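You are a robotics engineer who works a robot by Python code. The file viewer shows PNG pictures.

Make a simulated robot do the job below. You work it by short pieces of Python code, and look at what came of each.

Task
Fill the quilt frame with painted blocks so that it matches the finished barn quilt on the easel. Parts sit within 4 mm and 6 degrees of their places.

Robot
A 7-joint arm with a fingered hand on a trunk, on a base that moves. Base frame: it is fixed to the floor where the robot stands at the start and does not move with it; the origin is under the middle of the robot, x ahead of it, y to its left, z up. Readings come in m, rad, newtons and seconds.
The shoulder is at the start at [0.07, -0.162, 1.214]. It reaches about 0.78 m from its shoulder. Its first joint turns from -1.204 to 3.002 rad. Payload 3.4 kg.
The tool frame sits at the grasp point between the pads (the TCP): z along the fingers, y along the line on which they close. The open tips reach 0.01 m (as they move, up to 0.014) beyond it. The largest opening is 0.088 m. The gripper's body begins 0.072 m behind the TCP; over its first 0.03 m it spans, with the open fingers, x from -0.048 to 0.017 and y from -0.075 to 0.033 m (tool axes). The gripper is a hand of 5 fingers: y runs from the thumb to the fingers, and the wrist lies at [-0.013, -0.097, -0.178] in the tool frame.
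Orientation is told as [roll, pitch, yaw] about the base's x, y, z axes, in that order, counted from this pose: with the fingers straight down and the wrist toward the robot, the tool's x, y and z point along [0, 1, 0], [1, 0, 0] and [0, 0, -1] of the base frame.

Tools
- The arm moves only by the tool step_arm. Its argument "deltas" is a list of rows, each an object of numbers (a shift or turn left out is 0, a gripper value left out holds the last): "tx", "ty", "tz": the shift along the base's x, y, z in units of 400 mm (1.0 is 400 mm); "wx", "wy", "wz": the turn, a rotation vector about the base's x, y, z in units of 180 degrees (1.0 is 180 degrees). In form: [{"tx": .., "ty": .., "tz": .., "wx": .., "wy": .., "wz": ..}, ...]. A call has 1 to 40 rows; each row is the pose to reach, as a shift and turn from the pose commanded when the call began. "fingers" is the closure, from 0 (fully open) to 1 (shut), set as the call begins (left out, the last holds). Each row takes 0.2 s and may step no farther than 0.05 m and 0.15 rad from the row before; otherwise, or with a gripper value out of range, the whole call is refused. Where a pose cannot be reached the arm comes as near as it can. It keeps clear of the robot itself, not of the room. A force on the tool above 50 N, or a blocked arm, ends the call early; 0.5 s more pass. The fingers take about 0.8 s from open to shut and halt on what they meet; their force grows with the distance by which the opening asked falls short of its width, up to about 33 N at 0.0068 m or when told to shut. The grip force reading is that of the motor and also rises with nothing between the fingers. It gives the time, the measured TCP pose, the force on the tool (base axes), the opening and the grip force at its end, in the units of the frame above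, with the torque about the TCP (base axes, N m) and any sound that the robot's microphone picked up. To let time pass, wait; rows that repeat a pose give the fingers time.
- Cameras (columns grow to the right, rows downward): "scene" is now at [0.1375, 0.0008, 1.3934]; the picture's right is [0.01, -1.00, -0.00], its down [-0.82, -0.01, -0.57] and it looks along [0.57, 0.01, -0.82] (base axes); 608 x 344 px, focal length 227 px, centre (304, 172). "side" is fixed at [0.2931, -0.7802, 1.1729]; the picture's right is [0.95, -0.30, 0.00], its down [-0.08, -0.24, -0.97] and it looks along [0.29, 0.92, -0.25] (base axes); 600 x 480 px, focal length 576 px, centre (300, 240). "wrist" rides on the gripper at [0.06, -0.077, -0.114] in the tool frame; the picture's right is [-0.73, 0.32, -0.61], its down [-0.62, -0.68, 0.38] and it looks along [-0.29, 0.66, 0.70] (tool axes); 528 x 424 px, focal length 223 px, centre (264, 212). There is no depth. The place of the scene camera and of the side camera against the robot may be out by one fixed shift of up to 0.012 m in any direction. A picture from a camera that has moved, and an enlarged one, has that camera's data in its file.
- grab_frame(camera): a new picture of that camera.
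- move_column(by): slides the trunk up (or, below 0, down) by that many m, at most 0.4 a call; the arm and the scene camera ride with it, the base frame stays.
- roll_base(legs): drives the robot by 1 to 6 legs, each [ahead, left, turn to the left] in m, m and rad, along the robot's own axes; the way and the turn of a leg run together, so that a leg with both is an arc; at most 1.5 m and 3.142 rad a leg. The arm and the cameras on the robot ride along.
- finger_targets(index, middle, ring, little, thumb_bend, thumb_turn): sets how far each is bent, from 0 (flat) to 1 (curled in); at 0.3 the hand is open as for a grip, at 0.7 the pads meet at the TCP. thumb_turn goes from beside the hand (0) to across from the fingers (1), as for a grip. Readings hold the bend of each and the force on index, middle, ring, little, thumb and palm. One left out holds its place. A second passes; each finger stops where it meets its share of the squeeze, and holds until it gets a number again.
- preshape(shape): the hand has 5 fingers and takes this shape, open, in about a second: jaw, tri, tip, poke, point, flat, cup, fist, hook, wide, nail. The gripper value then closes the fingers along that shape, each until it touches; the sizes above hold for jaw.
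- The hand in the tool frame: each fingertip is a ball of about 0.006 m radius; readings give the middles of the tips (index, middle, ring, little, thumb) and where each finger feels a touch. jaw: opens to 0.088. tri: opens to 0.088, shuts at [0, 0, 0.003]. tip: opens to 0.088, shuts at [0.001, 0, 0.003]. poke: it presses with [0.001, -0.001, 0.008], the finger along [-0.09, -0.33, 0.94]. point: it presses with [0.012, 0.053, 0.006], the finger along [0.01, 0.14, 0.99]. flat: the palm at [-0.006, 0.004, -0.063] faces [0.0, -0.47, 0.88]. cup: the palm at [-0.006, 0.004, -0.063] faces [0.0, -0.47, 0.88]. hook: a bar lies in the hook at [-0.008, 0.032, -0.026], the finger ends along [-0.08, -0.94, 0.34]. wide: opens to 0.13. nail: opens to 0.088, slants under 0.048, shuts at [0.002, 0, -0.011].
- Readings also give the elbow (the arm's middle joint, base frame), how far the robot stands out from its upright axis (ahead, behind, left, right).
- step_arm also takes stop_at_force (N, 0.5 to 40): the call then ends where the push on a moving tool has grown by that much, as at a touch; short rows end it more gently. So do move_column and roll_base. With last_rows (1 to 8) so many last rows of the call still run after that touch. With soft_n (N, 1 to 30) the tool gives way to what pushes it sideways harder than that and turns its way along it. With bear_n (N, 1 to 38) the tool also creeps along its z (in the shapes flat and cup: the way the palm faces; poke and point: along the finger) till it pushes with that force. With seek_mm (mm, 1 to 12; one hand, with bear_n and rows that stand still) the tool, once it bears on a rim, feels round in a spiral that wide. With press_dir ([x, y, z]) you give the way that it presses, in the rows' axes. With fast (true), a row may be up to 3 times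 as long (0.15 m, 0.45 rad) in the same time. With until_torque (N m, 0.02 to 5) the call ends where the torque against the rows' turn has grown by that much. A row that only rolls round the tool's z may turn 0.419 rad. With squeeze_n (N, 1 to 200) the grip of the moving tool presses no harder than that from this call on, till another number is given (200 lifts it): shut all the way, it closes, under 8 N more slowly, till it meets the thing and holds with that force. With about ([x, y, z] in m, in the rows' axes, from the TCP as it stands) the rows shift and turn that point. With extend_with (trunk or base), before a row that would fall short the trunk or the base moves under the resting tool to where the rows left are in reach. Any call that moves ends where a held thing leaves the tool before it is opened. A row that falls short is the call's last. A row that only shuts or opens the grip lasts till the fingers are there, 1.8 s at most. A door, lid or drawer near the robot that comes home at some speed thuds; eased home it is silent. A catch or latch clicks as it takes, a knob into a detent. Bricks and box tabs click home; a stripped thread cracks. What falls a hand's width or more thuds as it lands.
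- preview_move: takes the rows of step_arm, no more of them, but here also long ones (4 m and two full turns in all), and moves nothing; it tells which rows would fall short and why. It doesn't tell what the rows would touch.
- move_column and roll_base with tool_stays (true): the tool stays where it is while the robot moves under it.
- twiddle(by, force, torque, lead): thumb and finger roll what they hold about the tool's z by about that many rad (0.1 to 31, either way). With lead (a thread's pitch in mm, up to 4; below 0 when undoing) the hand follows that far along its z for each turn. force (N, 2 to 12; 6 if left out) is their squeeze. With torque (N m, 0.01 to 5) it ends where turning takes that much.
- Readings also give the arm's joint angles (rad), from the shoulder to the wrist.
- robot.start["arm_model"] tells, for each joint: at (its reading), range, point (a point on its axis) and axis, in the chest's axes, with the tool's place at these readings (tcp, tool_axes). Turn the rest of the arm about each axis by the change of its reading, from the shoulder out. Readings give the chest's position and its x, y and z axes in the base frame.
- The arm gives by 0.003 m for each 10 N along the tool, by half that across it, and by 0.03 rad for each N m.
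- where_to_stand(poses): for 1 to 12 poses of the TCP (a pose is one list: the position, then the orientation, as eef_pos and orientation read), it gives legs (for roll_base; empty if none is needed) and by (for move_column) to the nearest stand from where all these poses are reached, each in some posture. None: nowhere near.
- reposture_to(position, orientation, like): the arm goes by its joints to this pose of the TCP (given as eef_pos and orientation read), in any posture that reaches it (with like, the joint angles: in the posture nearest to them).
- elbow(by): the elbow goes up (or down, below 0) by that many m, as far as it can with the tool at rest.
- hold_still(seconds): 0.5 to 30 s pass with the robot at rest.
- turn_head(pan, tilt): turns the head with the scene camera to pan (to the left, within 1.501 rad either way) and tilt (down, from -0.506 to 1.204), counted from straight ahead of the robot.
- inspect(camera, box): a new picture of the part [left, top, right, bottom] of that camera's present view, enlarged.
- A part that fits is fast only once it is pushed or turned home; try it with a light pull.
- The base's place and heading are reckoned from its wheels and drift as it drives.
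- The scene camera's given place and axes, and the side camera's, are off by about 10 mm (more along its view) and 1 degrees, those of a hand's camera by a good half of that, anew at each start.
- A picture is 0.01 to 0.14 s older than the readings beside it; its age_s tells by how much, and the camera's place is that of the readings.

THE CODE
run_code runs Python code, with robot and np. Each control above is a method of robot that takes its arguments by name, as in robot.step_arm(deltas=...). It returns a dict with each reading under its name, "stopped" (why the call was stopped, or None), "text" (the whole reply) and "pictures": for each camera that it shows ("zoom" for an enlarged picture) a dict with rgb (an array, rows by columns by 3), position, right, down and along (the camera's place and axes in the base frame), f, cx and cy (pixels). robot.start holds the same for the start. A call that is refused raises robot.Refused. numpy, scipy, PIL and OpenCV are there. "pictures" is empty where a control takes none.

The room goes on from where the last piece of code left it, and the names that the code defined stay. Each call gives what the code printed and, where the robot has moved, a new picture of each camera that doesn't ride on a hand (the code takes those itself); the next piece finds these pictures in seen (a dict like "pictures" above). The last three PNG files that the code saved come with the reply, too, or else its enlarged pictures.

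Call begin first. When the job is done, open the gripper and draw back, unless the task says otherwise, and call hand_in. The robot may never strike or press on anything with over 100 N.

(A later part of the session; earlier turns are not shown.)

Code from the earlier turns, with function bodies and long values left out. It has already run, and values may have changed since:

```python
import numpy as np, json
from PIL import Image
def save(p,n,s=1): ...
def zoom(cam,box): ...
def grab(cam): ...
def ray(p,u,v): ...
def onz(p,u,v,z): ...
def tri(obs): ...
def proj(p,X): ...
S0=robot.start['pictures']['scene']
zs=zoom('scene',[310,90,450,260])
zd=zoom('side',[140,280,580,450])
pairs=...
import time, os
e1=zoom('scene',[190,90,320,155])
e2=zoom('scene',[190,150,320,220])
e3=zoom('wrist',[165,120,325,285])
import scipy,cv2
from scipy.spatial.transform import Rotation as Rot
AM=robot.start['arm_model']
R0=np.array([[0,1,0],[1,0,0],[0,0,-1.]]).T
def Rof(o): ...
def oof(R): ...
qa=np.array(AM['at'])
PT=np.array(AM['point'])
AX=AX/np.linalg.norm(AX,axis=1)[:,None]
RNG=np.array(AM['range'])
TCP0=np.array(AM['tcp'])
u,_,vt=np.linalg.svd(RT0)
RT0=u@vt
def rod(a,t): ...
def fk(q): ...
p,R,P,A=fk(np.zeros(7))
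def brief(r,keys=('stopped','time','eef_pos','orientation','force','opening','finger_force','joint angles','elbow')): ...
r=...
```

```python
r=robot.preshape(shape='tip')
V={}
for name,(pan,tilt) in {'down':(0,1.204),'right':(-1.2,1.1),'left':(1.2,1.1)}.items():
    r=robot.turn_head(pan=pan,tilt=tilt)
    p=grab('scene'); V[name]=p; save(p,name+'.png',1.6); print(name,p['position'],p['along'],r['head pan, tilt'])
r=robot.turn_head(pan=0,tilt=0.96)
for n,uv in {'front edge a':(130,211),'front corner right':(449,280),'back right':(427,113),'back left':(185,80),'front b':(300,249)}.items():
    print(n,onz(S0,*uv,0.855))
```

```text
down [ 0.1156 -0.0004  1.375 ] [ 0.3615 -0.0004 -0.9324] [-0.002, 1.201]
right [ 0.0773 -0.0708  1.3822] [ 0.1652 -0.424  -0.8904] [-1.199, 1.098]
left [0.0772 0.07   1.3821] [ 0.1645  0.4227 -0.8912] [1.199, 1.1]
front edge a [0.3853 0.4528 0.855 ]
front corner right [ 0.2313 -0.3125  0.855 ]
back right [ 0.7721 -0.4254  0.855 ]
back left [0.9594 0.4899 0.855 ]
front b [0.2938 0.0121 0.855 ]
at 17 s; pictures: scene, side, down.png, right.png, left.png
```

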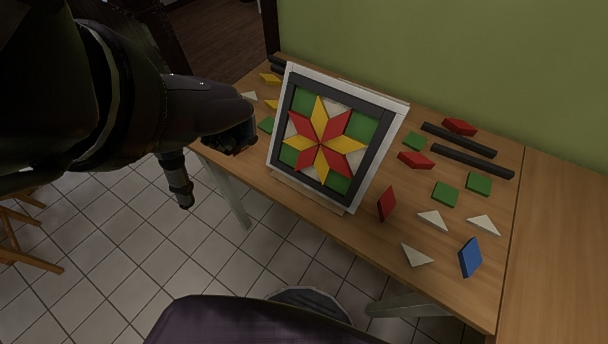

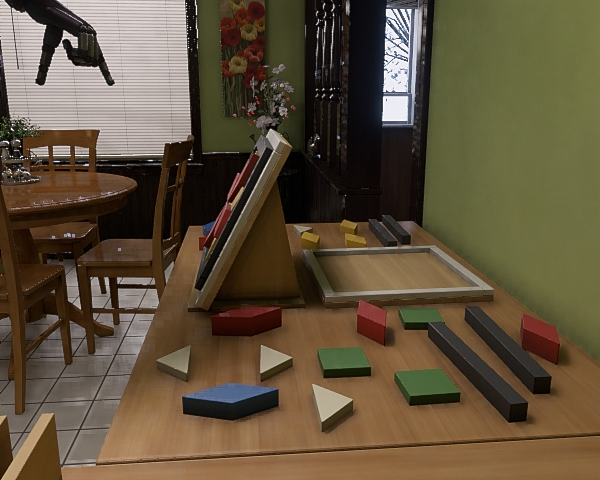

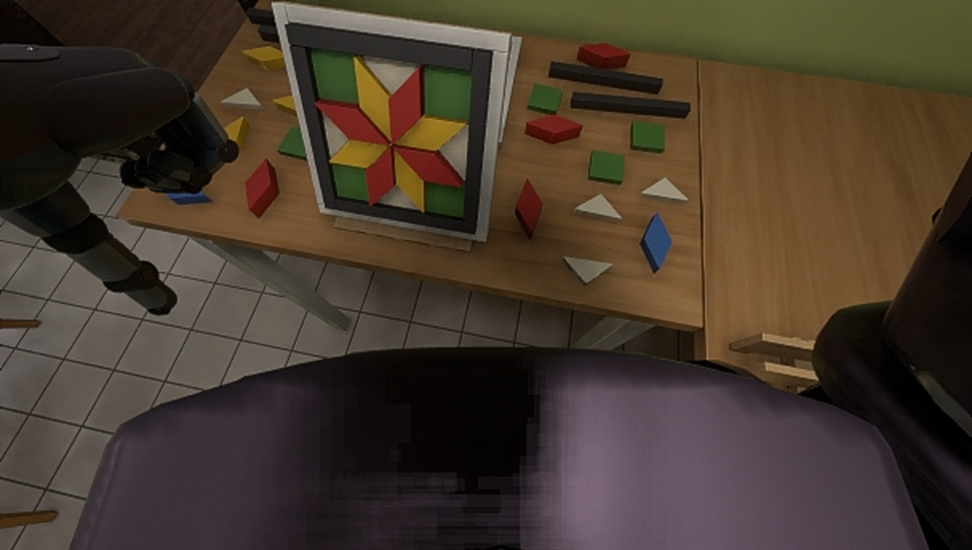

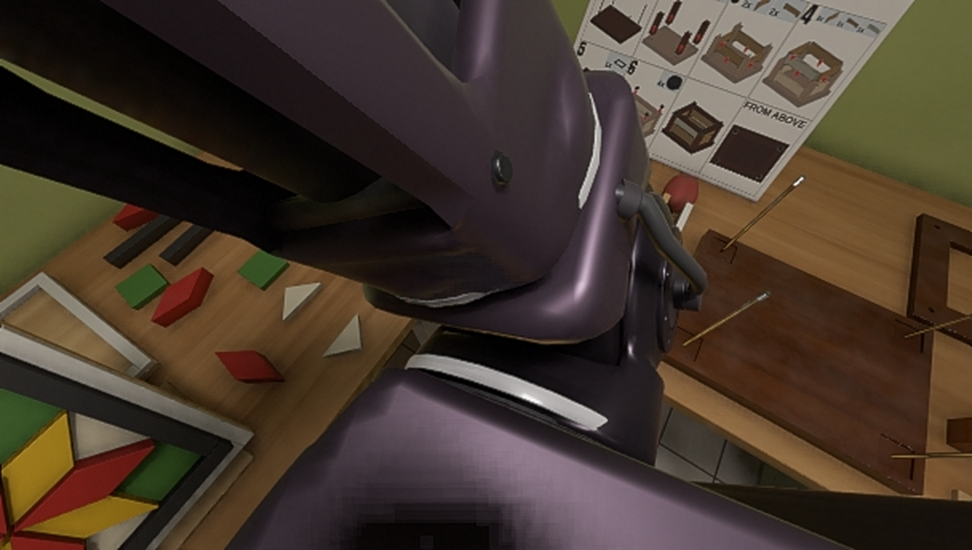

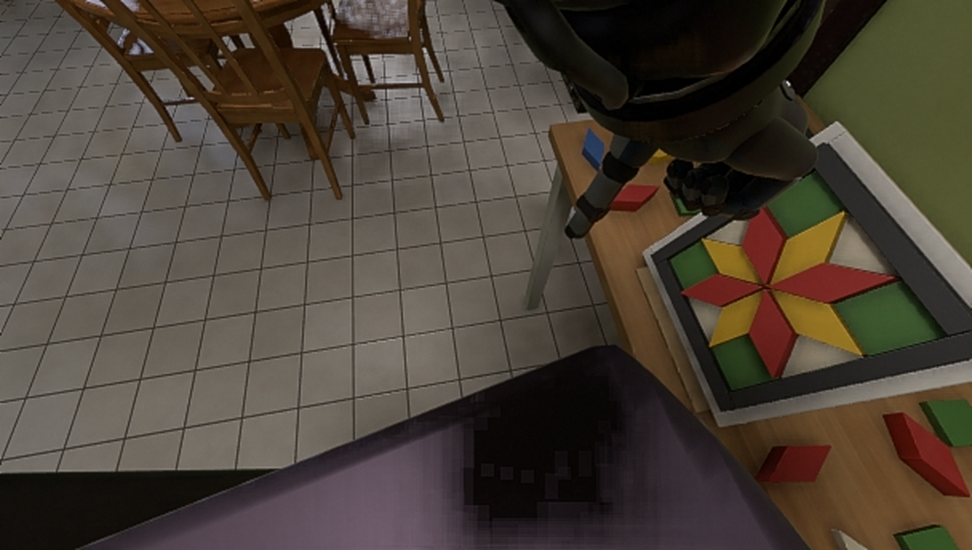

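```python
r=robot.hold_still(seconds=0.5); print(r['head pan, tilt']); brief(r)
SH=np.array([0.07,-0.1615,0.]);E0=np.array([0.0285,0,-0.309]);F0=np.array([-0.0285,0,-0.2611])
pz,RZ,Pz,Az=fk(np.zeros(7)); WT=RZ.T@(Pz[5]-pz)   # wrist in tool frame
print(WT)
def Ry(t): c,s=np.cos(t),np.sin(t); return np.array([[c,0,s],[0,1,0],[-s,0,c]])
def Rz(t): c,s=np.cos(t),np.sin(t); return np.array([[c,-s,0],[s,c,0],[0,0,1.]])
def Rx(t): c,s=np.cos(t),np.sin(t); return np.array([[1,0,0],[0,c,-s],[0,s,c]])
_q4=np.linspace(0.2,2.5133,400);_d4=np.array([np.linalg.norm(E0+Ry(-t)@F0) for t in _q4])
print(_d4[[0,1,2,20,50,100,-1]])
def wrap(a): return (a+np.pi)%(2*np.pi)-np.pi
def ik_all(p,R,n=72):
    "p,R in chest frame -> array of joint vectors, elbows, wrist"
    W=p+R@WT; v=W-SH; d=np.linalg.norm(v)
    if d>_d4[0] or d<_d4[-1]: return np.zeros((0,7)),np.zeros((0,3)),W
    q4=np.interp(-d,-_d4,_q4); w0=E0+Ry(-q4)@F0; u=v/d; w0=w0/np.linalg.norm(w0)
    ax=np.cross(w0,u); Rr=rod(ax/np.linalg.norm(ax),np.arctan2(np.linalg.norm(ax),w0@u))
    Rs=Rot.from_rotvec(np.outer(np.linspace(0,2*np.pi,n,endpoint=False),u)).as_matrix()@Rr
    El=SH+Rs@E0
    a=Rot.from_matrix(Rs).as_euler('YXZ'); s1=-a; s2=np.stack([wrap(s1[:,0]+np.pi),wrap(np.pi-s1[:,1]),wrap(s1[:,2]+np.pi)],1)
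    Rw=np.transpose(Rs@Ry(-q4),(0,2,1))@(R@RZ.T)
    b=-Rot.from_matrix(Rw).as_euler('ZYZ'); b2=np.stack([wrap(b[:,0]+np.pi),-b[:,1],wrap(b[:,2]+np.pi)],1)
    Q=np.vstack([np.hstack([s,np.full((n,1),q4),w]) for s in (s1,s2) for w in (b,b2)]);EE=np.vstack([El]*4)
    ok=((Q>=RNG[:,0])&(Q<=RNG[:,1])).all(1)
    return Q[ok],EE[ok],W
import warnings; warnings.filterwarnings('ignore')
p,R,_,_=fk(qa); Q,EE,W=ik_all(p,R); print(len(Q),Q[np.argmin(np.abs(Q-qa).sum(1))],qa, fk(Q[0])[0]-p)
r=robot.preview_move(deltas=[{'tx':0.1/0.4,'ty':-0.3/0.4,'tz':0.1/0.4}]); print(r)
print(robot.where_to_stand(poses=[[0.72,0.08,0.88,0,0,0.6]]))
```

```text
[0.382, 1.004]
{'stopped': None, 'time': 17.1, 'eef_pos': [0.215, 0.1694, 1.1927], 'orientation': [0.002, 0.0, 0.001], 'force': [0.5, -0.1, 0.5], 'opening': 0.0855, 'finger_force': 0.0, 'joint angles': [2.651, -0.218, -1.456, 2.002, -1.178, 1.41, -0.929], 'elbow': [0.2069, -0.0659, 1.4795]}
[-0.0125 -0.0969 -0.1778]
[0.573  0.573  0.573  0.572  0.567  0.5493 0.2348]
8 [ 2.7148 -0.2131 -1.4934  2.001  -1.1356  1.3429 -0.9589] [ 2.6505 -0.2185 -1.4556  2.0015 -1.1774  1.4099 -0.929 ] [-0.0001  0.0002 -0.0001]
{'stopped': None, 'text': "would fall short: row 1 (row 1: the arm would meet the robot's body; short by 0.327 m and 0.0 rad; another posture of the arm reaches the last pose; with extend_with the robot looks for a place from which the rows are in reach)\nfingertips at the last pose, as now bent (base frame): [[0.362, -0.131, 1.291], [0.311, -0.138, 1.333], [0.308, -0.152, 1.339], [0.307, -0.162, 1.345], [0.264, -0.131, 1.292]]", 'would fall short': "row 1 (row 1: the arm would meet the robot's body; short by 0.327 m and 0.0 rad; another posture of the arm reaches the last pose; with extend_with the robot looks for a place from which the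 rows are in reach)", 'fingertips at the last pose, as now bent (base frame)': [[0.362, -0.131, 1.291], [0.311, -0.138, 1.333], [0.308, -0.152, 1.339], [0.307, -0.162, 1.345], [0.264, -0.131, 1.292]], 'pictures': {}}
{'stopped': None, 'text': 'legs: [[0.15, 0.15, 0.0]]\nby: 0.0', 'legs': [[0.15, 0.15, 0.0]], 'by': 0.0, 'pictures': {}}
at 17 s; pictures: scene, side
```

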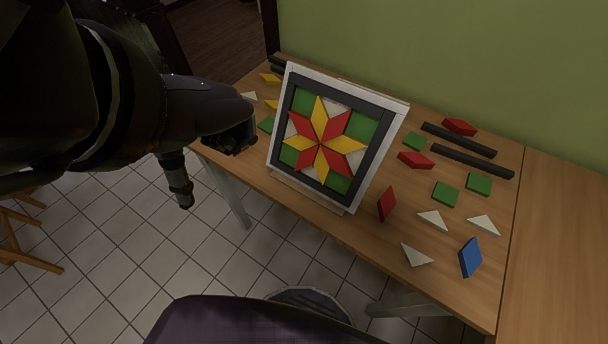

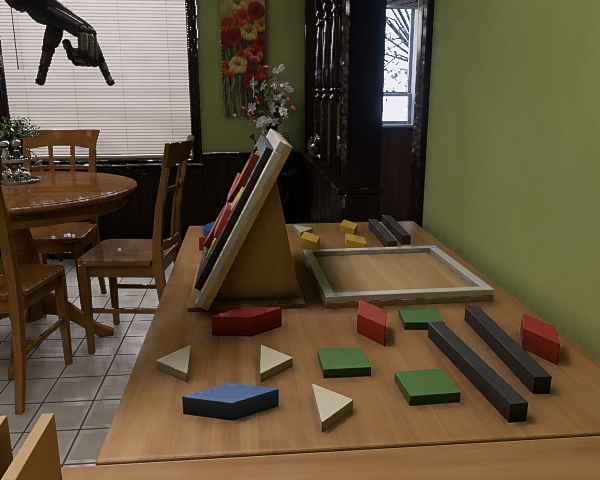

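```python
r=robot.turn_head(pan=0.42,tilt=1.0); print(r['text'][:200])
r=robot.move_column(by=0.2); brief(r); print(r['chest position'],r['trunk travel left (down, up)'])
ch=np.array(r['chest position'])
tp=np.array([0.38,-0.10,1.30]);to=[0,0,0.3]
Q,EE,W=ik_all(tp-ch,Rof(to),36)
for q,e in zip(Q,EE): print(q,e+ch)
```

```text
time: 18.2
eef_pos: [0.215, 0.1694, 1.1927]
orientation: [0.002, 0.0, 0.001]
force: [0.7, -0.7, 0.3]
torque: [-0.01, 0.0, 0.01]
opening: 0.0855
finger_force: 0.2
shape: tip
bend: [0.31, 0.93, 0.95, 0.
{'stopped': None, 'time': 21.2, 'eef_pos': [0.2158, 0.1694, 1.3929], 'orientation': [0.002, 0.001, 0.001], 'force': [0.2, -0.6, 0.6], 'opening': 0.0855, 'finger_force': 0.0, 'joint angles': [2.648, -0.218, -1.454, 2.0, -1.178, 1.412, -0.93], 'elbow': [0.2095, -0.0691, 1.6751]}
[0.0007, -0.0021, 1.4127] [-0.9, 0.04]
at 21 s; pictures: scene, side
```

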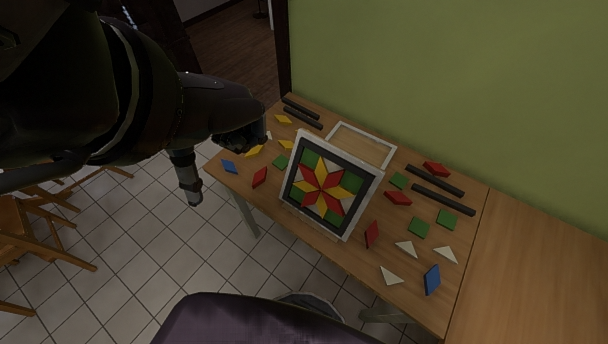

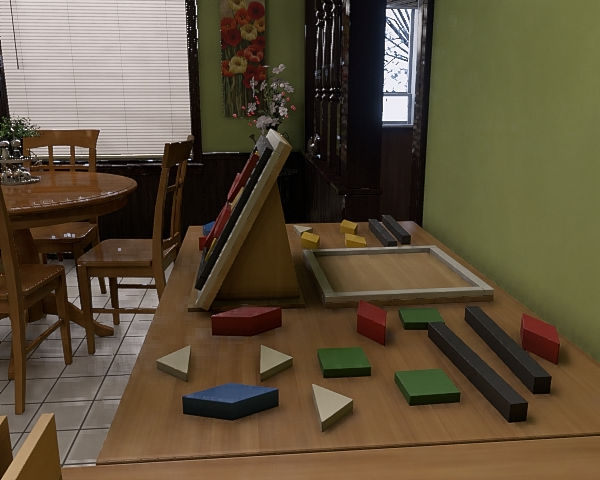

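```python
tp=np.array([0.55,-0.05,1.28]);to=[0,0,0.3]
Q,EE,W=ik_all(tp-ch,Rof(to),36)
print(W+ch)
for q,e in zip(Q,EE): print(q,e+ch)
```

```text
[ 0.4612 -0.0906  1.4578]
[ 2.271   0.3856 -2.4203  1.8049  1.4629 -0.5805  1.1782] [ 0.3089 -0.2624  1.5854]
[ 2.1713  0.4733 -2.258   1.8049  1.395  -0.7255  1.1441] [ 0.3161 -0.2849  1.5589]
[ 2.0519  0.5444 -2.0791  1.8049  1.3297 -0.8689  1.1018] [ 0.3229 -0.3023  1.5287]
[ 1.9145  0.5949 -1.8842  1.8049  1.2638 -1.0099  1.0527] [ 0.3289 -0.3143  1.4958]
[ 1.7642  0.6212 -1.6775  1.8049  1.1951 -1.148   0.9971] [ 0.3341 -0.3204  1.4612]
[ 1.609   0.6214 -1.4663  1.8049  1.122  -1.2823  0.9345] [ 0.3381 -0.3204  1.4259]
[ 1.4586  0.5953 -1.2595  1.8049  1.0427 -1.4117  0.8641] [ 0.341  -0.3144  1.391 ]
[ 2.271   0.3856 -2.4203  1.8049 -1.6787  0.5805 -1.9634] [ 0.3089 -0.2624  1.5854]
[ 2.1713  0.4733 -2.258   1.8049 -1.7466  0.7255 -1.9975] [ 0.3161 -0.2849  1.5589]
[ 2.0519  0.5444 -2.0791  1.8049 -1.8119  0.8689 -2.0398] [ 0.3229 -0.3023  1.5287]
[ 1.9145  0.5949 -1.8842  1.8049 -1.8778  1.0099 -2.0889] [ 0.3289 -0.3143  1.4958]
[ 1.7642  0.6212 -1.6775  1.8049 -1.9464  1.148  -2.1445] [ 0.3341 -0.3204  1.4612]
[ 1.609   0.6214 -1.4663  1.8049 -2.0196  1.2823 -2.207 ] [ 0.3381 -0.3204  1.4259]
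[ 1.4586  0.5953 -1.2595  1.8049 -2.0989  1.4117 -2.2775] [ 0.341  -0.3144  1.391 ]
at 21 s; pictures: none, as the robot has not moved
```

```python
r=robot.reposture_to(position=tp.tolist(),orientation=to,like=[1.9145,0.5949,-1.8842,1.8049,1.2638,-1.0099,1.0527]); brief(r); print(r['text'][:300])
r=robot.turn_head(pan=0.1,tilt=1.0); print(r['head pan, tilt'],r['chest position'])
w=grab('wrist'); save(w,'c.png',2)
```

```text
{'stopped': None, 'time': 25.2, 'eef_pos': [0.5489, -0.0504, 1.2797], 'orientation': [0.004, -0.004, 0.301], 'force': [0.3, -0.2, 0.5], 'opening': 0.0855, 'finger_force': 0.1, 'joint angles': [1.892, 0.606, -1.848, 1.81, 1.25, -1.033, 1.044], 'elbow': [0.3293, -0.313, 1.4902]}
time: 25.2
eef_pos: [0.5489, -0.0504, 1.2797]
orientation: [0.004, -0.004, 0.301]
force: [0.3, -0.2, 0.5]
torque: [-0.01, -0.02, 0.02]
opening: 0.0855
finger_force: 0.1
shape: tip
bend: [0.31, 0.93, 0.95, 0.96, 0.3, 0.97]
finger forces: [0.0, 0.1, 0.0, 0.0, 0.0, 0.1]
fingertips: [[-0.0001, 0.0483, 0
[0.098, 1.0] [0.0028, -0.0029, 1.413]
at 26 s; pictures: scene, side, c.png
```

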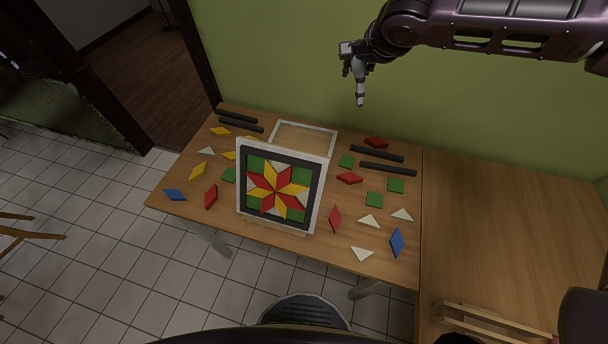

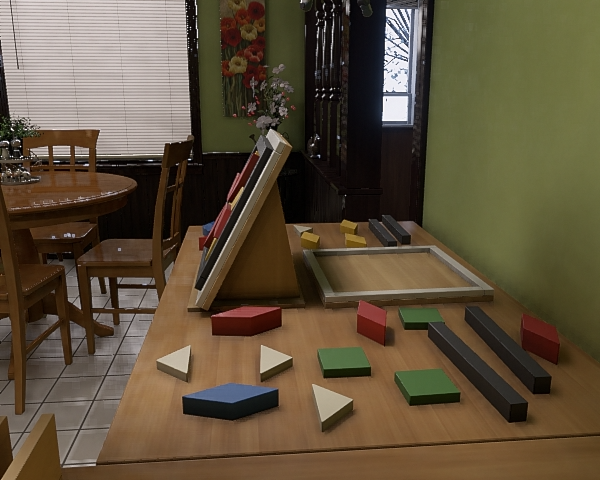

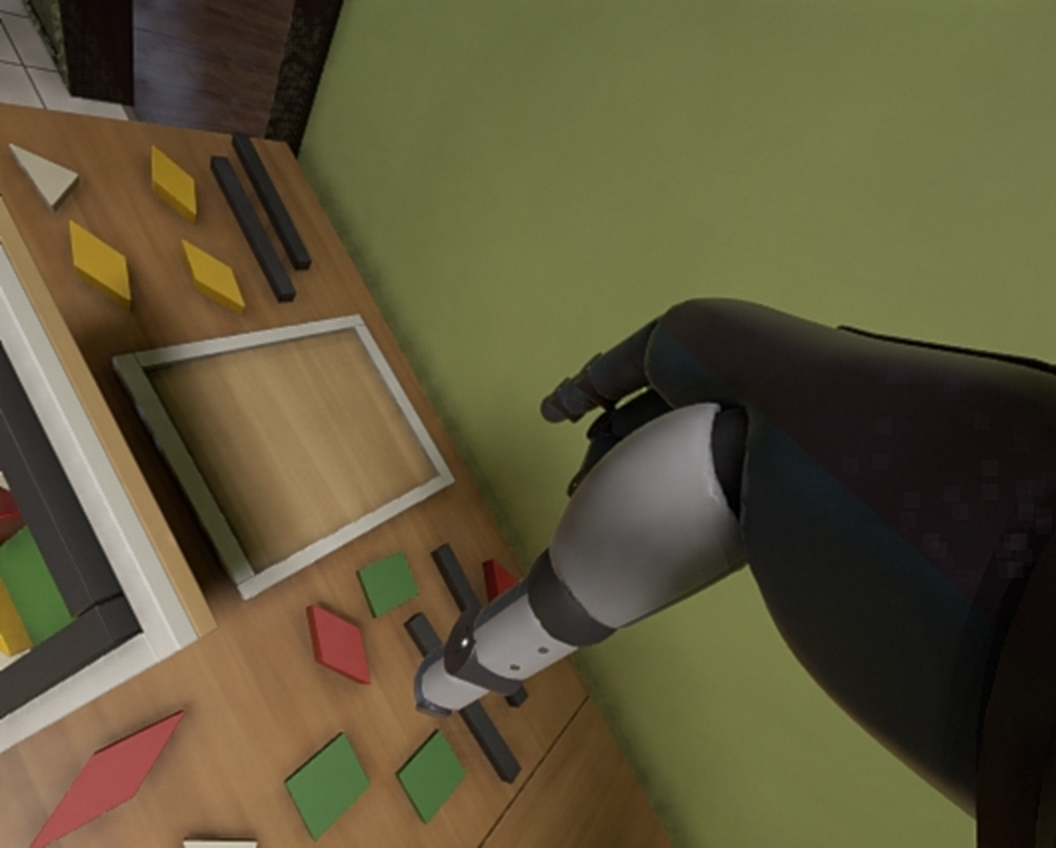

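```python
ST={'r':r}
def upd(r):
    if 'eef_pos' in r: ST['r']=r
    return r
def cur(): r=ST['r']; return np.array(r['eef_pos']),Rof(r['orientation'])
def rows_to(dp,dw,step=0.03,rstep=0.1,ease=True):
    n=max(1,int(np.ceil(max(np.linalg.norm(dp)/step,np.linalg.norm(dw)/rstep))))
    ts=np.arange(1,n+1)/n
    return [dict(zip(('tx','ty','tz','wx','wy','wz'),map(float,np.r_[dp*t/0.4,dw*t/np.pi]))) for t in ts]
def shift(dp,dw=(0,0,0),step=0.03,rstep=0.1,**kw):
    rows=rows_to(np.array(dp,float),np.array(dw,float),step,rstep)
    assert len(rows)<=40,len(rows)
    r=upd(robot.step_arm(deltas=rows,**kw))
    if r['stopped']: print('STOPPED:',r['stopped'])
    return r
p0,R0c=cur()
wp=w
CT_p=R0c.T@(wp['position']-p0); CT_R=R0c.T@np.stack([wp['right'],wp['down'],wp['along']],1)
print(CT_p,CT_R.T)
rng=np.random.default_rng(0); q0=np.array(ST['r']['joint angles']); ch=np.array(ST['r']['chest position']); best=[]
for i in range(20000):
    q=q0+rng.normal(size=7)*[0.3,0.3,0.3,0.3,0.8,0.4,0.6]
    if (q<RNG[:,0]+0.08).any() or (q>RNG[:,1]-0.08).any(): continue
    p,R,P,A=fk(q); p=p+ch
    if p[2]<1.25 or not 0.33<p[0]<0.55 or not -0.3<p[1]<0.15: continue
    c=p+R@CT_p; d=np.array([0,0,0.9])-c; d/=np.linalg.norm(d)
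    dl=(R@CT_R).T@d
    best.append((dl@np.array([-0.3,-0.1,0.95])-0.03*np.linalg.norm(q-q0),q,p,oof(R),P[3]+ch,dl))
best.sort(key=lambda b:-b[0])
for b in best[:4]: print(b)
```

```text
[ 0.0586 -0.0768 -0.1131] [[-0.7244  0.3242 -0.6083]
 [-0.6251 -0.681   0.3815]
 [-0.2905  0.6567  0.696 ]]
(np.float64(0.9191108473832883), array([ 1.8468,  0.4606, -1.8682,  1.7447,  2.3755, -1.31  ,  0.3634]), array([ 0.344 , -0.0042,  1.2794]), array([0.7374, 0.7093, 1.1964]), array([ 0.3531, -0.2772,  1.4837]), array([-0.3735,  0.1758,  0.9108]))
(np.float64(0.8983141461169712), array([ 1.9778,  0.6756, -2.2943,  1.7708,  2.6418, -1.1927,  0.5794]), array([ 0.35  , -0.0781,  1.2528]), array([1.0082, 1.0546, 0.7727]), array([ 0.314 , -0.3409,  1.4964]), array([-0.1609,  0.2057,  0.9653]))
(np.float64(0.8972824471850604), array([ 2.1156,  0.3364, -2.0135,  1.9306,  2.1656, -1.2974,  0.5218]), array([ 0.3401, -0.0304,  1.2818]), array([0.1187, 0.8166, 0.8984]), array([ 0.3359, -0.242 ,  1.5581]), array([-0.6271, -0.0945,  0.7732]))
(np.float64(0.8950071959314987), array([ 2.2374,  0.3459, -2.2309,  1.739 ,  2.5693, -1.3012,  1.5722]), array([ 0.3711, -0.004 ,  1.3152]), array([-0.3125,  0.9837, -0.8927]), array([ 0.3181, -0.2478,  1.5837]), array([-0.1846,  0.2249,  0.9567]))
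at 26 s; pictures: none, as the robot has not moved
```

```python
b=best[0]
r=upd(robot.reposture_to(position=b[2].tolist(),orientation=b[3].tolist(),like=b[1].tolist())); brief(r)
wb=grab('wrist'); save(wb,'c.png',2); print({k:v for k,v in wb.items() if k!='rgb'})
```

```text
{'stopped': None, 'time': 28.2, 'eef_pos': [0.3438, -0.0052, 1.279], 'orientation': [0.739, 0.706, 1.198], 'force': [0.4, 0.2, -0.7], 'opening': 0.0855, 'finger_force': 0.0, 'joint angles': [1.852, 0.461, -1.881, 1.74, 2.381, -1.304, 0.351], 'elbow': [0.3519, -0.2719, 1.4866]}
{'position': array([0.3816, 0.0042, 1.423 ]), 'right': array([ 0.9604, -0.1415, -0.2399]), 'down': array([-0.1675, -0.9816, -0.0916]), 'along': array([-0.2225,  0.1282, -0.9665]), 'f': 222.8, 'cx': 264.0, 'cy': 212.0, 'age_s': 0.044}
at 28 s; pictures: scene, side, c.png
```

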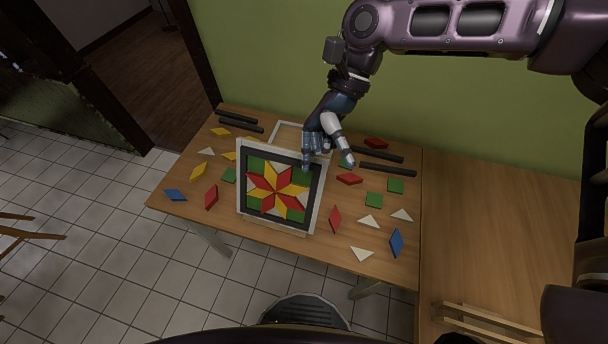

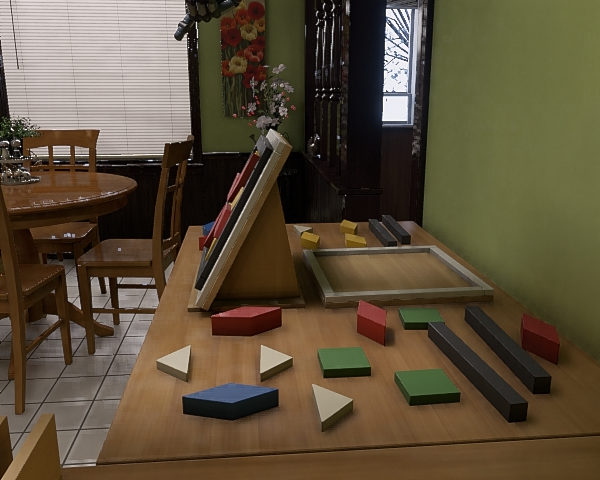

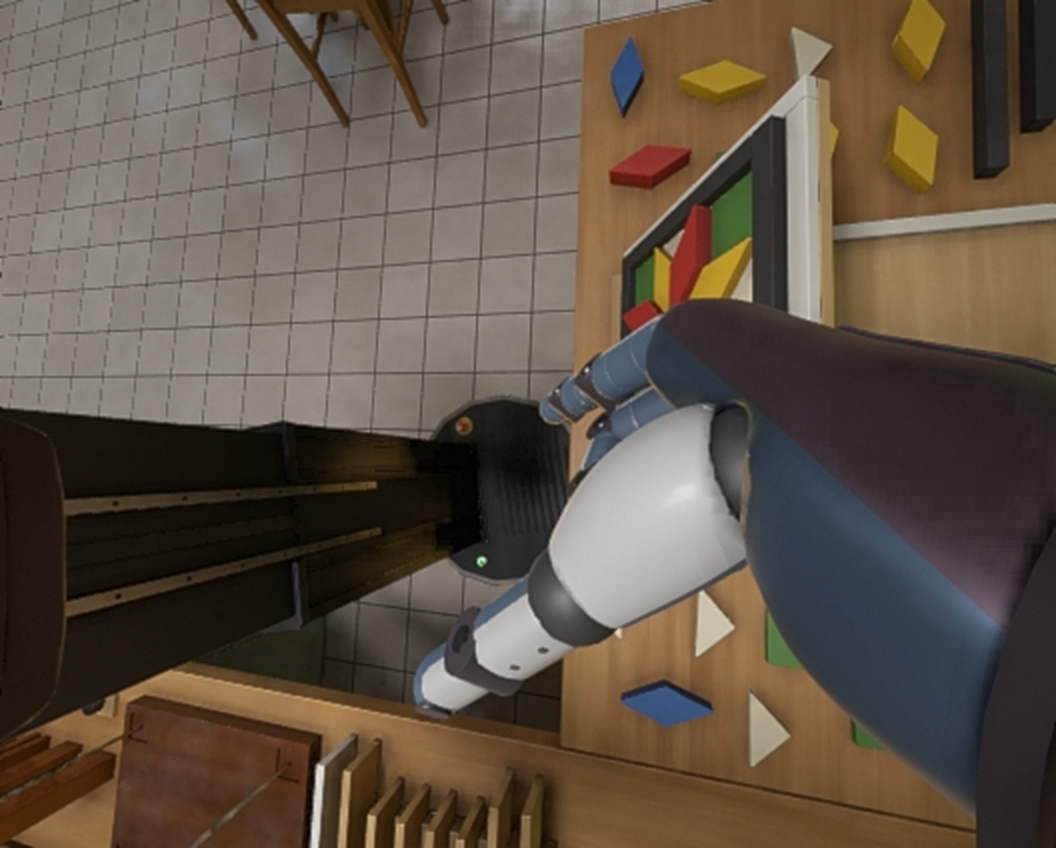

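```python
r=shift([0.03,0.12,0.0],[0,0.25,0]); brief(r)
wb2=grab('wrist'); save(wb2,'c.png',2)
TH=np.radians(-11.4)
def toT(P): P=np.array(P,float); return P@Rz(TH)
for n,uv in {'left leg foot':(213,266),'right leg foot':(355,300),'right leg foot2':(362,305)}.items():
    X=onz(S0,*uv,0.0); print(n,X,toT(X))
```

```text
{'stopped': None, 'time': 30.5, 'eef_pos': [0.3692, 0.1035, 1.2795], 'orientation': [1.028, 0.769, 1.389], 'force': [-0.8, -0.6, 1.4], 'opening': 0.0855, 'finger_force': 0.0, 'joint angles': [1.859, -0.003, -2.115, 1.192, 2.841, -1.417, 0.126], 'elbow': [0.3707, -0.1359, 1.4882]}
left leg foot [0.4388 0.5327 0.    ] [0.3248 0.6089 0.    ]
right leg foot [ 0.2756 -0.2709 -0.    ] [ 0.3238 -0.2111 -0.    ]
right leg foot2 [ 0.2528 -0.3053  0.    ] [ 0.3082 -0.2493  0.    ]
at 31 s; pictures: scene, side, c.png
```

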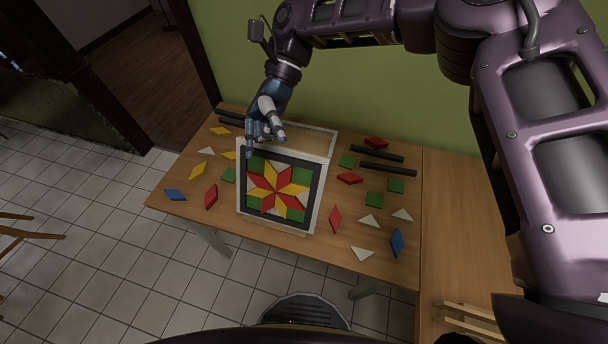

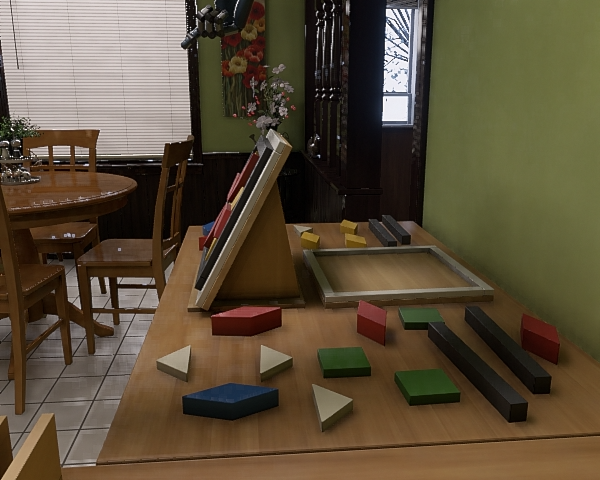

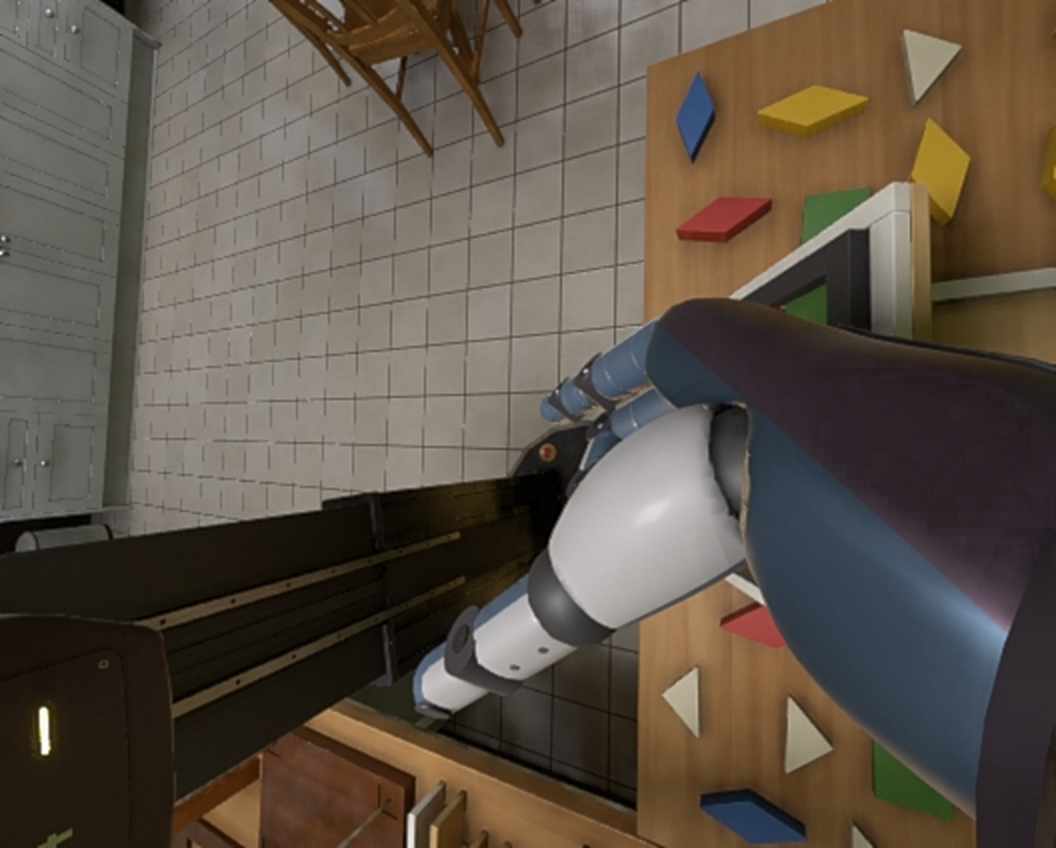

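```python
for k,(a,b) in {'col step left':((293,424),(378,493)),'col step right':((303,625),(393,683)),'rail end L':((377,485),(460,535)),'rail end R':((381,531),(466,579)),'estop':((464,426),(547,452)),'chest bottom L':((52,440),(157,630))}.items():
    X,e=tri([(wb,a[0]/2,a[1]/2),(wb2,b[0]/2,b[1]/2)]); print(k,X,np.round(e,4))
sc=seen['scene']; p,R=cur()
print(proj(sc,[p+R@CT_p,p+R@WT,p]))
zz=zoom('scene',[220,0,400,165]); save(zz,'a.png',2)
```

```text
col step left [-0.0615  0.1273  0.9112] [0.0009 0.0009]
col step right [-0.0534 -0.1321  0.9279] [0.0018 0.0018]
rail end L [-0.0551  0.0353  0.7323] [0.0023 0.0023]
rail end R [-0.059  -0.0436  0.7264] [0.0031 0.0031]
estop [-0.0806  0.1885  0.2278] [0.0009 0.0009]
chest bottom L [0.1083 0.057  1.2658] [0.0016 0.0016]
[[250.985   52.5547]
 [293.8207  28.4491]
 [261.6375 150.3321]]
at 31 s; pictures: a.png
```

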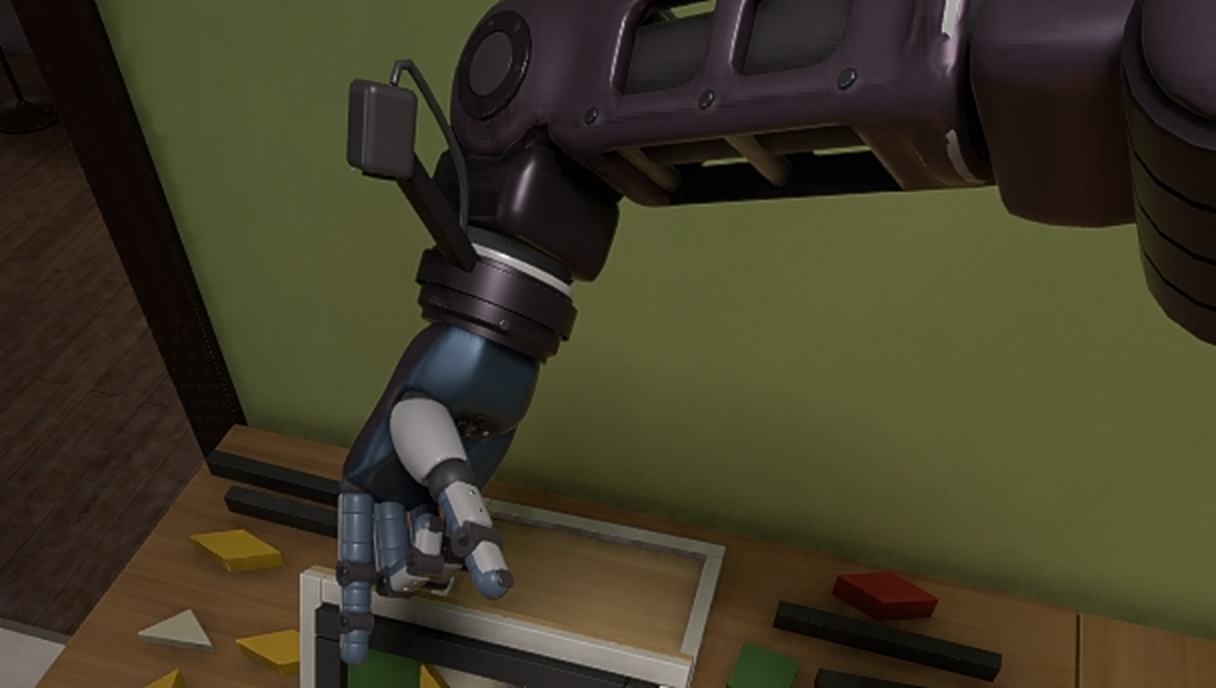

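```python
pix={'R1':(377,142),'B1':(377,153),'B2':(388,167),'G1':(347,162),'R2':(350,178),'G2':(395,185),'G3':(374,199),'R3':(335,217),'T1':(369,221),'T2':(402,215),'T3':(362,253),'U1':(396,242),
'B3':(236,116),'B4':(241,125),'Y1':(220,131),'Y2':(250,139),'T4':(207,151),'Y3':(232,155),'Y4':(198,171),'G4':(229,175),'R4':(211,196),'U2':(175,194),'fr_br':(338,131),'fr_bl':(278,120),'easel_tl':(237,138),'tab_fl':(145,204),'tab_bl':(219,102),'tab_fr':(419,291),'tab_br':(423,148)}
APX={k:toT(onz(sc,*v,1.1 if 'easel' in k else 0.855 if 'tab' in k else 0.87)) for k,v in pix.items()}
for k,v in APX.items(): print(k,v)
EPOLY=np.array([(0.35,0.855),(0.465,1.105),(0.495,1.11),(0.515,1.095),(0.53,0.855)]);EY=[0.07,0.35];WALLX=0.845
def d_easel(P):
    P=np.asarray(P);q=P[...,[0,2]];d=np.full(q.shape[:-1],1e9);ins=np.ones(q.shape[:-1],bool)
    for i in range(len(EPOLY)):
        a=EPOLY[i];b=EPOLY[(i+1)%len(EPOLY)];e=b-a
        t=np.clip(((q-a)@e)/(e@e),0,1);d=np.minimum(d,np.linalg.norm(q-a-t[...,None]*e,axis=-1))
        ins&=((q-a)[...,0]*e[1]-(q-a)[...,1]*e[0])>0
    dy=np.maximum(EY[0]-P[...,1],P[...,1]-EY[1]);d=np.where(ins,-d,d)
    return np.where((d>0)&(dy>0),np.hypot(d,dy),np.maximum(d,dy))
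HA=np.array([0,0.6018,0.7987])
HS=np.array([[*WT,0.045],[*(WT+0.04*HA),0.045],[*(WT+0.07*HA),0.04],[*(WT+0.11*HA),0.035],[-0.025,0.0,-0.06,0.03],[0,0.005,-0.06,0.028],[0,-0.035,-0.05,0.018],[0,-0.04,-0.015,0.012],[0,0.04,-0.015,0.012],[0,0.035,-0.04,0.014],[*(CT_p-0.018*CT_R[:,2]),0.028]])
def d_env(P): return np.minimum(d_easel(P),WALLX-np.asarray(P)[...,0])
def clear_hand(p,R): return (d_env(p+HS[:,:3]@R.T)-HS[:,3]).min()
def clear_arm(S,E,W):
    t=np.linspace(0,1,8)[None,:,None]
    a=(d_env(E[:,None]*(1-t)+W*t)-0.05).min(1); b=(d_env(E[:,None]*(1-t)+S*t)-0.06).min(1)
    return np.minimum(a,b)
def feas(p,R,base,n=36):
    "T-frame pose; base=(x,y,heading,chest z)"
    Rb=Rz(base[2]);c=np.array([base[0],base[1],base[3]])
    Q,EE,W=ik_all(Rb.T@(p-c),Rb.T@R,n)
    if len(Q)==0: return None
    E=EE@Rb.T+c; cl=clear_arm(Rb@SH+c,E,Rb@W+c)
    m=np.minimum(Q-RNG[:,0],RNG[:,1]-Q).min(1)
    ok=(Q[:,1]>-0.1)&(cl>0.015)&(m>0.05)
    if not ok.any(): return None
    return Q[ok],E[ok],cl[ok],m[ok]
def Rphi(d): return Rof([0,0,np.radians(d)])
FC=np.array([0.693,0.222])
phis=list(range(-135,226,15))
for base in [(0.27,0.12,0,1.30),(0.27,0.12,0,1.40),(0.27,0.2,0,1.35),(0.27,0.3,0,1.35)]:
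    print(base)
    for off in [(0,0),(-0.105,0),(-0.066,0.066),(-0.066,-0.066),(0.105,0),(0.066,0.066),(0.066,-0.066)]:
        p=np.r_[FC+off,0.88]
        print('  ',off,[f for f in phis if clear_hand(p,Rphi(f))>0.005 and feas(p,Rphi(f),base) is not None])
```

```text
R1 [ 0.7982 -0.0743  0.87  ]
B1 [ 0.7413 -0.0815  0.87  ]
B2 [ 0.6862 -0.13    0.87  ]
G1 [0.6636 0.0237 0.87  ]
R2 [ 0.5957 -0.001   0.87  ]
G2 [ 0.614  -0.1622  0.87  ]
G3 [ 0.5357 -0.097   0.87  ]
R3 [0.4313 0.0182 0.87  ]
T1 [ 0.4505 -0.092   0.87  ]
T2 [ 0.5037 -0.1945  0.87  ]
T3 [ 0.3421 -0.0863  0.87  ]
U1 [ 0.4064 -0.1828  0.87  ]
B3 [0.7662 0.5455 0.87  ]
B4 [0.7226 0.5003 0.87  ]
Y1 [0.6648 0.5704 0.87  ]
Y2 [0.6611 0.4301 0.87  ]
T4 [0.5534 0.5682 0.87  ]
Y3 [0.5645 0.4637 0.87  ]
Y4 [0.459  0.5519 0.87  ]
G4 [0.4771 0.432  0.87  ]
R4 [0.38   0.4523 0.87  ]
U2 [0.3498 0.578  0.87  ]
fr_br [0.8109 0.0915 0.87  ]
fr_bl [0.7976 0.3578 0.87  ]
easel_tl [0.4841 0.3398 1.1   ]
tab_fl [0.2895 0.6673 0.855 ]
tab_bl [0.8415 0.676  0.855 ]
tab_fr [ 0.2893 -0.262   0.855 ]
tab_br [ 0.8351 -0.2612  0.855 ]
(0.27, 0.12, 0, 1.3)
   (0, 0) [0, 15, 30, 45, 60, 75, 90, 105, 120, 135]
   (-0.105, 0) [120, 135, 150, 165, 180]
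   (-0.066, 0.066) [90, 105, 120, 135]
   (-0.066, -0.066) [90, 105, 120, 135, 150, 165, 180, 195]
   (0.105, 0) []
   (0.066, 0.066) [15, 30, 45, 60, 75, 90]
   (0.066, -0.066) [-30, -15, 0, 15, 30, 45, 60, 75, 90]
(0.27, 0.12, 0, 1.4)
   (0, 0) [-15, 0, 15, 30, 45, 60, 75, 90, 105]
   (-0.105, 0) [120, 135, 150]
   (-0.066, 0.066) [90, 105]
   (-0.066, -0.066) [90, 105, 120, 135, 150, 165, 180]
   (0.105, 0) []
   (0.066, 0.066) []
   (0.066, -0.066) [-30, -15, 0, 15, 30, 45, 60, 75, 90]
(0.27, 0.2, 0, 1.35)
   (0, 0) [-30, -15, 0, 15, 30, 45, 60, 75, 90, 105, 120, 135]
   (-0.105, 0) [120, 135, 150, 165, 180, 195, 210]
   (-0.066, 0.066) [90, 105, 120, 135, 150, 165]
   (-0.066, -0.066) [-135, -120, -105, 90, 105, 120, 135, 150, 165, 180, 195, 210, 225]
   (0.105, 0) [-45]
   (0.066, 0.066) [-15, 0, 15, 30, 45, 60, 75, 90]
   (0.066, -0.066) [-60, -45, -30, -15, 0, 15, 30, 45, 60, 75, 90]
(0.27, 0.3, 0, 1.35)
   (0, 0) [-135, -120, -105, -90, -75, -60, -30, -15, 0, 15, 30, 45, 60, 75, 90, 105, 120, 135, 210, 225]
   (-0.105, 0) [-135, -120, -105, 120, 135, 150, 165, 180, 195, 210, 225]
   (-0.066, 0.066) [90, 105, 120, 135, 150, 165, 180, 195, 210]
   (-0.066, -0.066) [-135, -120, -105, 90, 105, 120, 135, 150, 165, 180, 195, 210, 225]
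   (0.105, 0) [-60, -45]
   (0.066, 0.066) [-60, -45, -30, -15, 0, 15, 30, 45, 60, 75, 90]
   (0.066, -0.066) [-75, -60, -45, -30, -15, 0, 15, 30, 45, 60, 75, 90]
at 31 s; pictures: none, as the robot has not moved
```

```python
ch=np.array(ST['r']['chest position'])
tp=np.array([0.40,0.0,1.22]);to=[0,0,0.8]
Q,EE,W=ik_all(tp-ch,Rof(to),36)
for q,e in zip(Q,EE):
    if q[5]<0: print(q,e+ch)
k=[i for i in range(len(Q)) if Q[i,5]<0 and Q[i,1]>0]; k=k[int(np.argmin([abs(Q[i,5]+1.0) for i in k]))]
r=upd(robot.reposture_to(position=tp.tolist(),orientation=to,like=Q[k].tolist())); brief(r)
r=upd(robot.roll_base(legs=[[0.13,0.13,0.0],[0,0,float(TH)]])); brief(r); print(r['robot x, y, heading'],toT([*r['robot x, y, heading'][:2],0]))
```

```text
[ 2.3328  0.3027 -2.539   2.3256  0.5408 -0.4263  1.871 ] [ 0.3058 -0.2388  1.6026]
[ 2.2354  0.4187 -2.4111  2.3256  0.7585 -0.5295  1.5776] [ 0.3141 -0.2704  1.5748]
[ 2.1164  0.521  -2.2635  2.3256  0.8867 -0.654   1.3713] [ 0.3206 -0.2969  1.5418]
[ 1.9733  0.6054 -2.0934  2.3256  0.9594 -0.7892  1.217 ] [ 0.325  -0.3176  1.5045]
[ 1.8064  0.6665 -1.9005  2.3256  0.9975 -0.9296  1.0924] [ 0.3272 -0.3319  1.4642]
[ 1.6211  0.6994 -1.6898  2.3256  1.0121 -1.0724  0.9849] [ 0.3272 -0.3394  1.422 ]
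[ 1.4282  0.7008 -1.4717  2.3256  1.0095 -1.2158  0.8863] [ 0.325  -0.3397  1.3792]
[ 1.2417  0.6707 -1.2598  2.3256  0.9927 -1.3582  0.7914] [ 0.3205 -0.3329  1.3372]
{'stopped': None, 'time': 33.6, 'eef_pos': [0.4005, -0.0005, 1.2205], 'orientation': [0.001, -0.004, 0.798], 'force': [-0.3, -1.0, 0.5], 'opening': 0.0855, 'finger_force': 0.1, 'joint angles': [1.754, 0.675, -1.854, 2.318, 0.991, -0.96, 1.065], 'elbow': [0.3237, -0.3327, 1.4538]}
{'stopped': None, 'time': 35.8, 'eef_pos': [0.5197, 0.0468, 1.2208], 'orientation': [0.003, -0.004, 0.596], 'force': [-0.2, -0.2, -0.1], 'opening': 0.0855, 'finger_force': 0.0, 'joint angles': [1.752, 0.675, -1.854, 2.318, 0.99, -0.96, 1.065], 'elbow': [0.3817, -0.2622, 1.4537]}
[0.1299, 0.1251, -0.205] [0.1026 0.1483 0.    ]
at 36 s; pictures: scene, side
```

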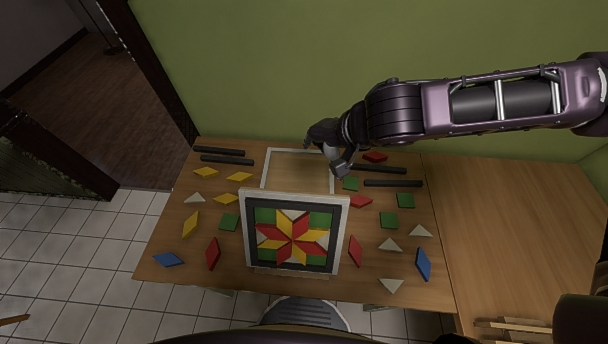

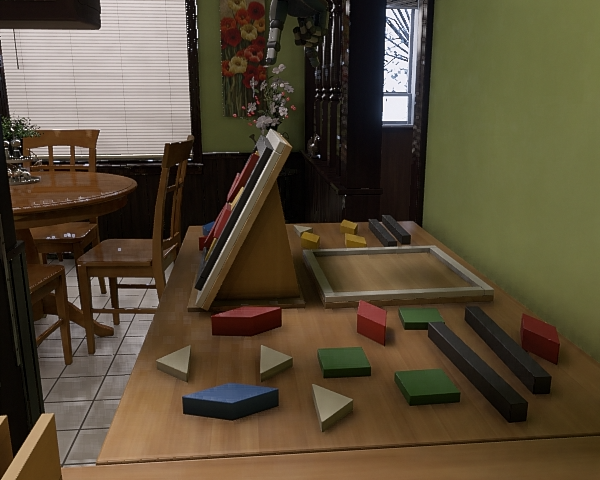

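```python
r=upd(robot.roll_base(legs=[[0.17,0.04,0.0]])); brief(r); print(r['robot x, y, heading'],toT([*r['robot x, y, heading'][:2],0]),r['chest position'],r['chest axes'])
w=grab('wrist'); save(w,'c.png',2)
```

```text
{'stopped': None, 'time': 38.0, 'eef_pos': [0.6933, 0.0503, 1.2195], 'orientation': [0.002, -0.004, 0.595], 'force': [-0.5, 0.2, 0.1], 'opening': 0.0855, 'finger_force': 0.0, 'joint angles': [1.754, 0.675, -1.854, 2.318, 0.991, -0.96, 1.065], 'elbow': [0.5532, -0.261, 1.4559]}
[0.3038, 0.1328, -0.201] [0.2716 0.1902 0.    ] [0.3022, 0.1303, 1.4154] [[0.9791, -0.2033, -0.0002], [0.2033, 0.9791, 0.0015], [-0.0001, -0.0015, 1.0]]
at 38 s; pictures: scene, side, c.png
```

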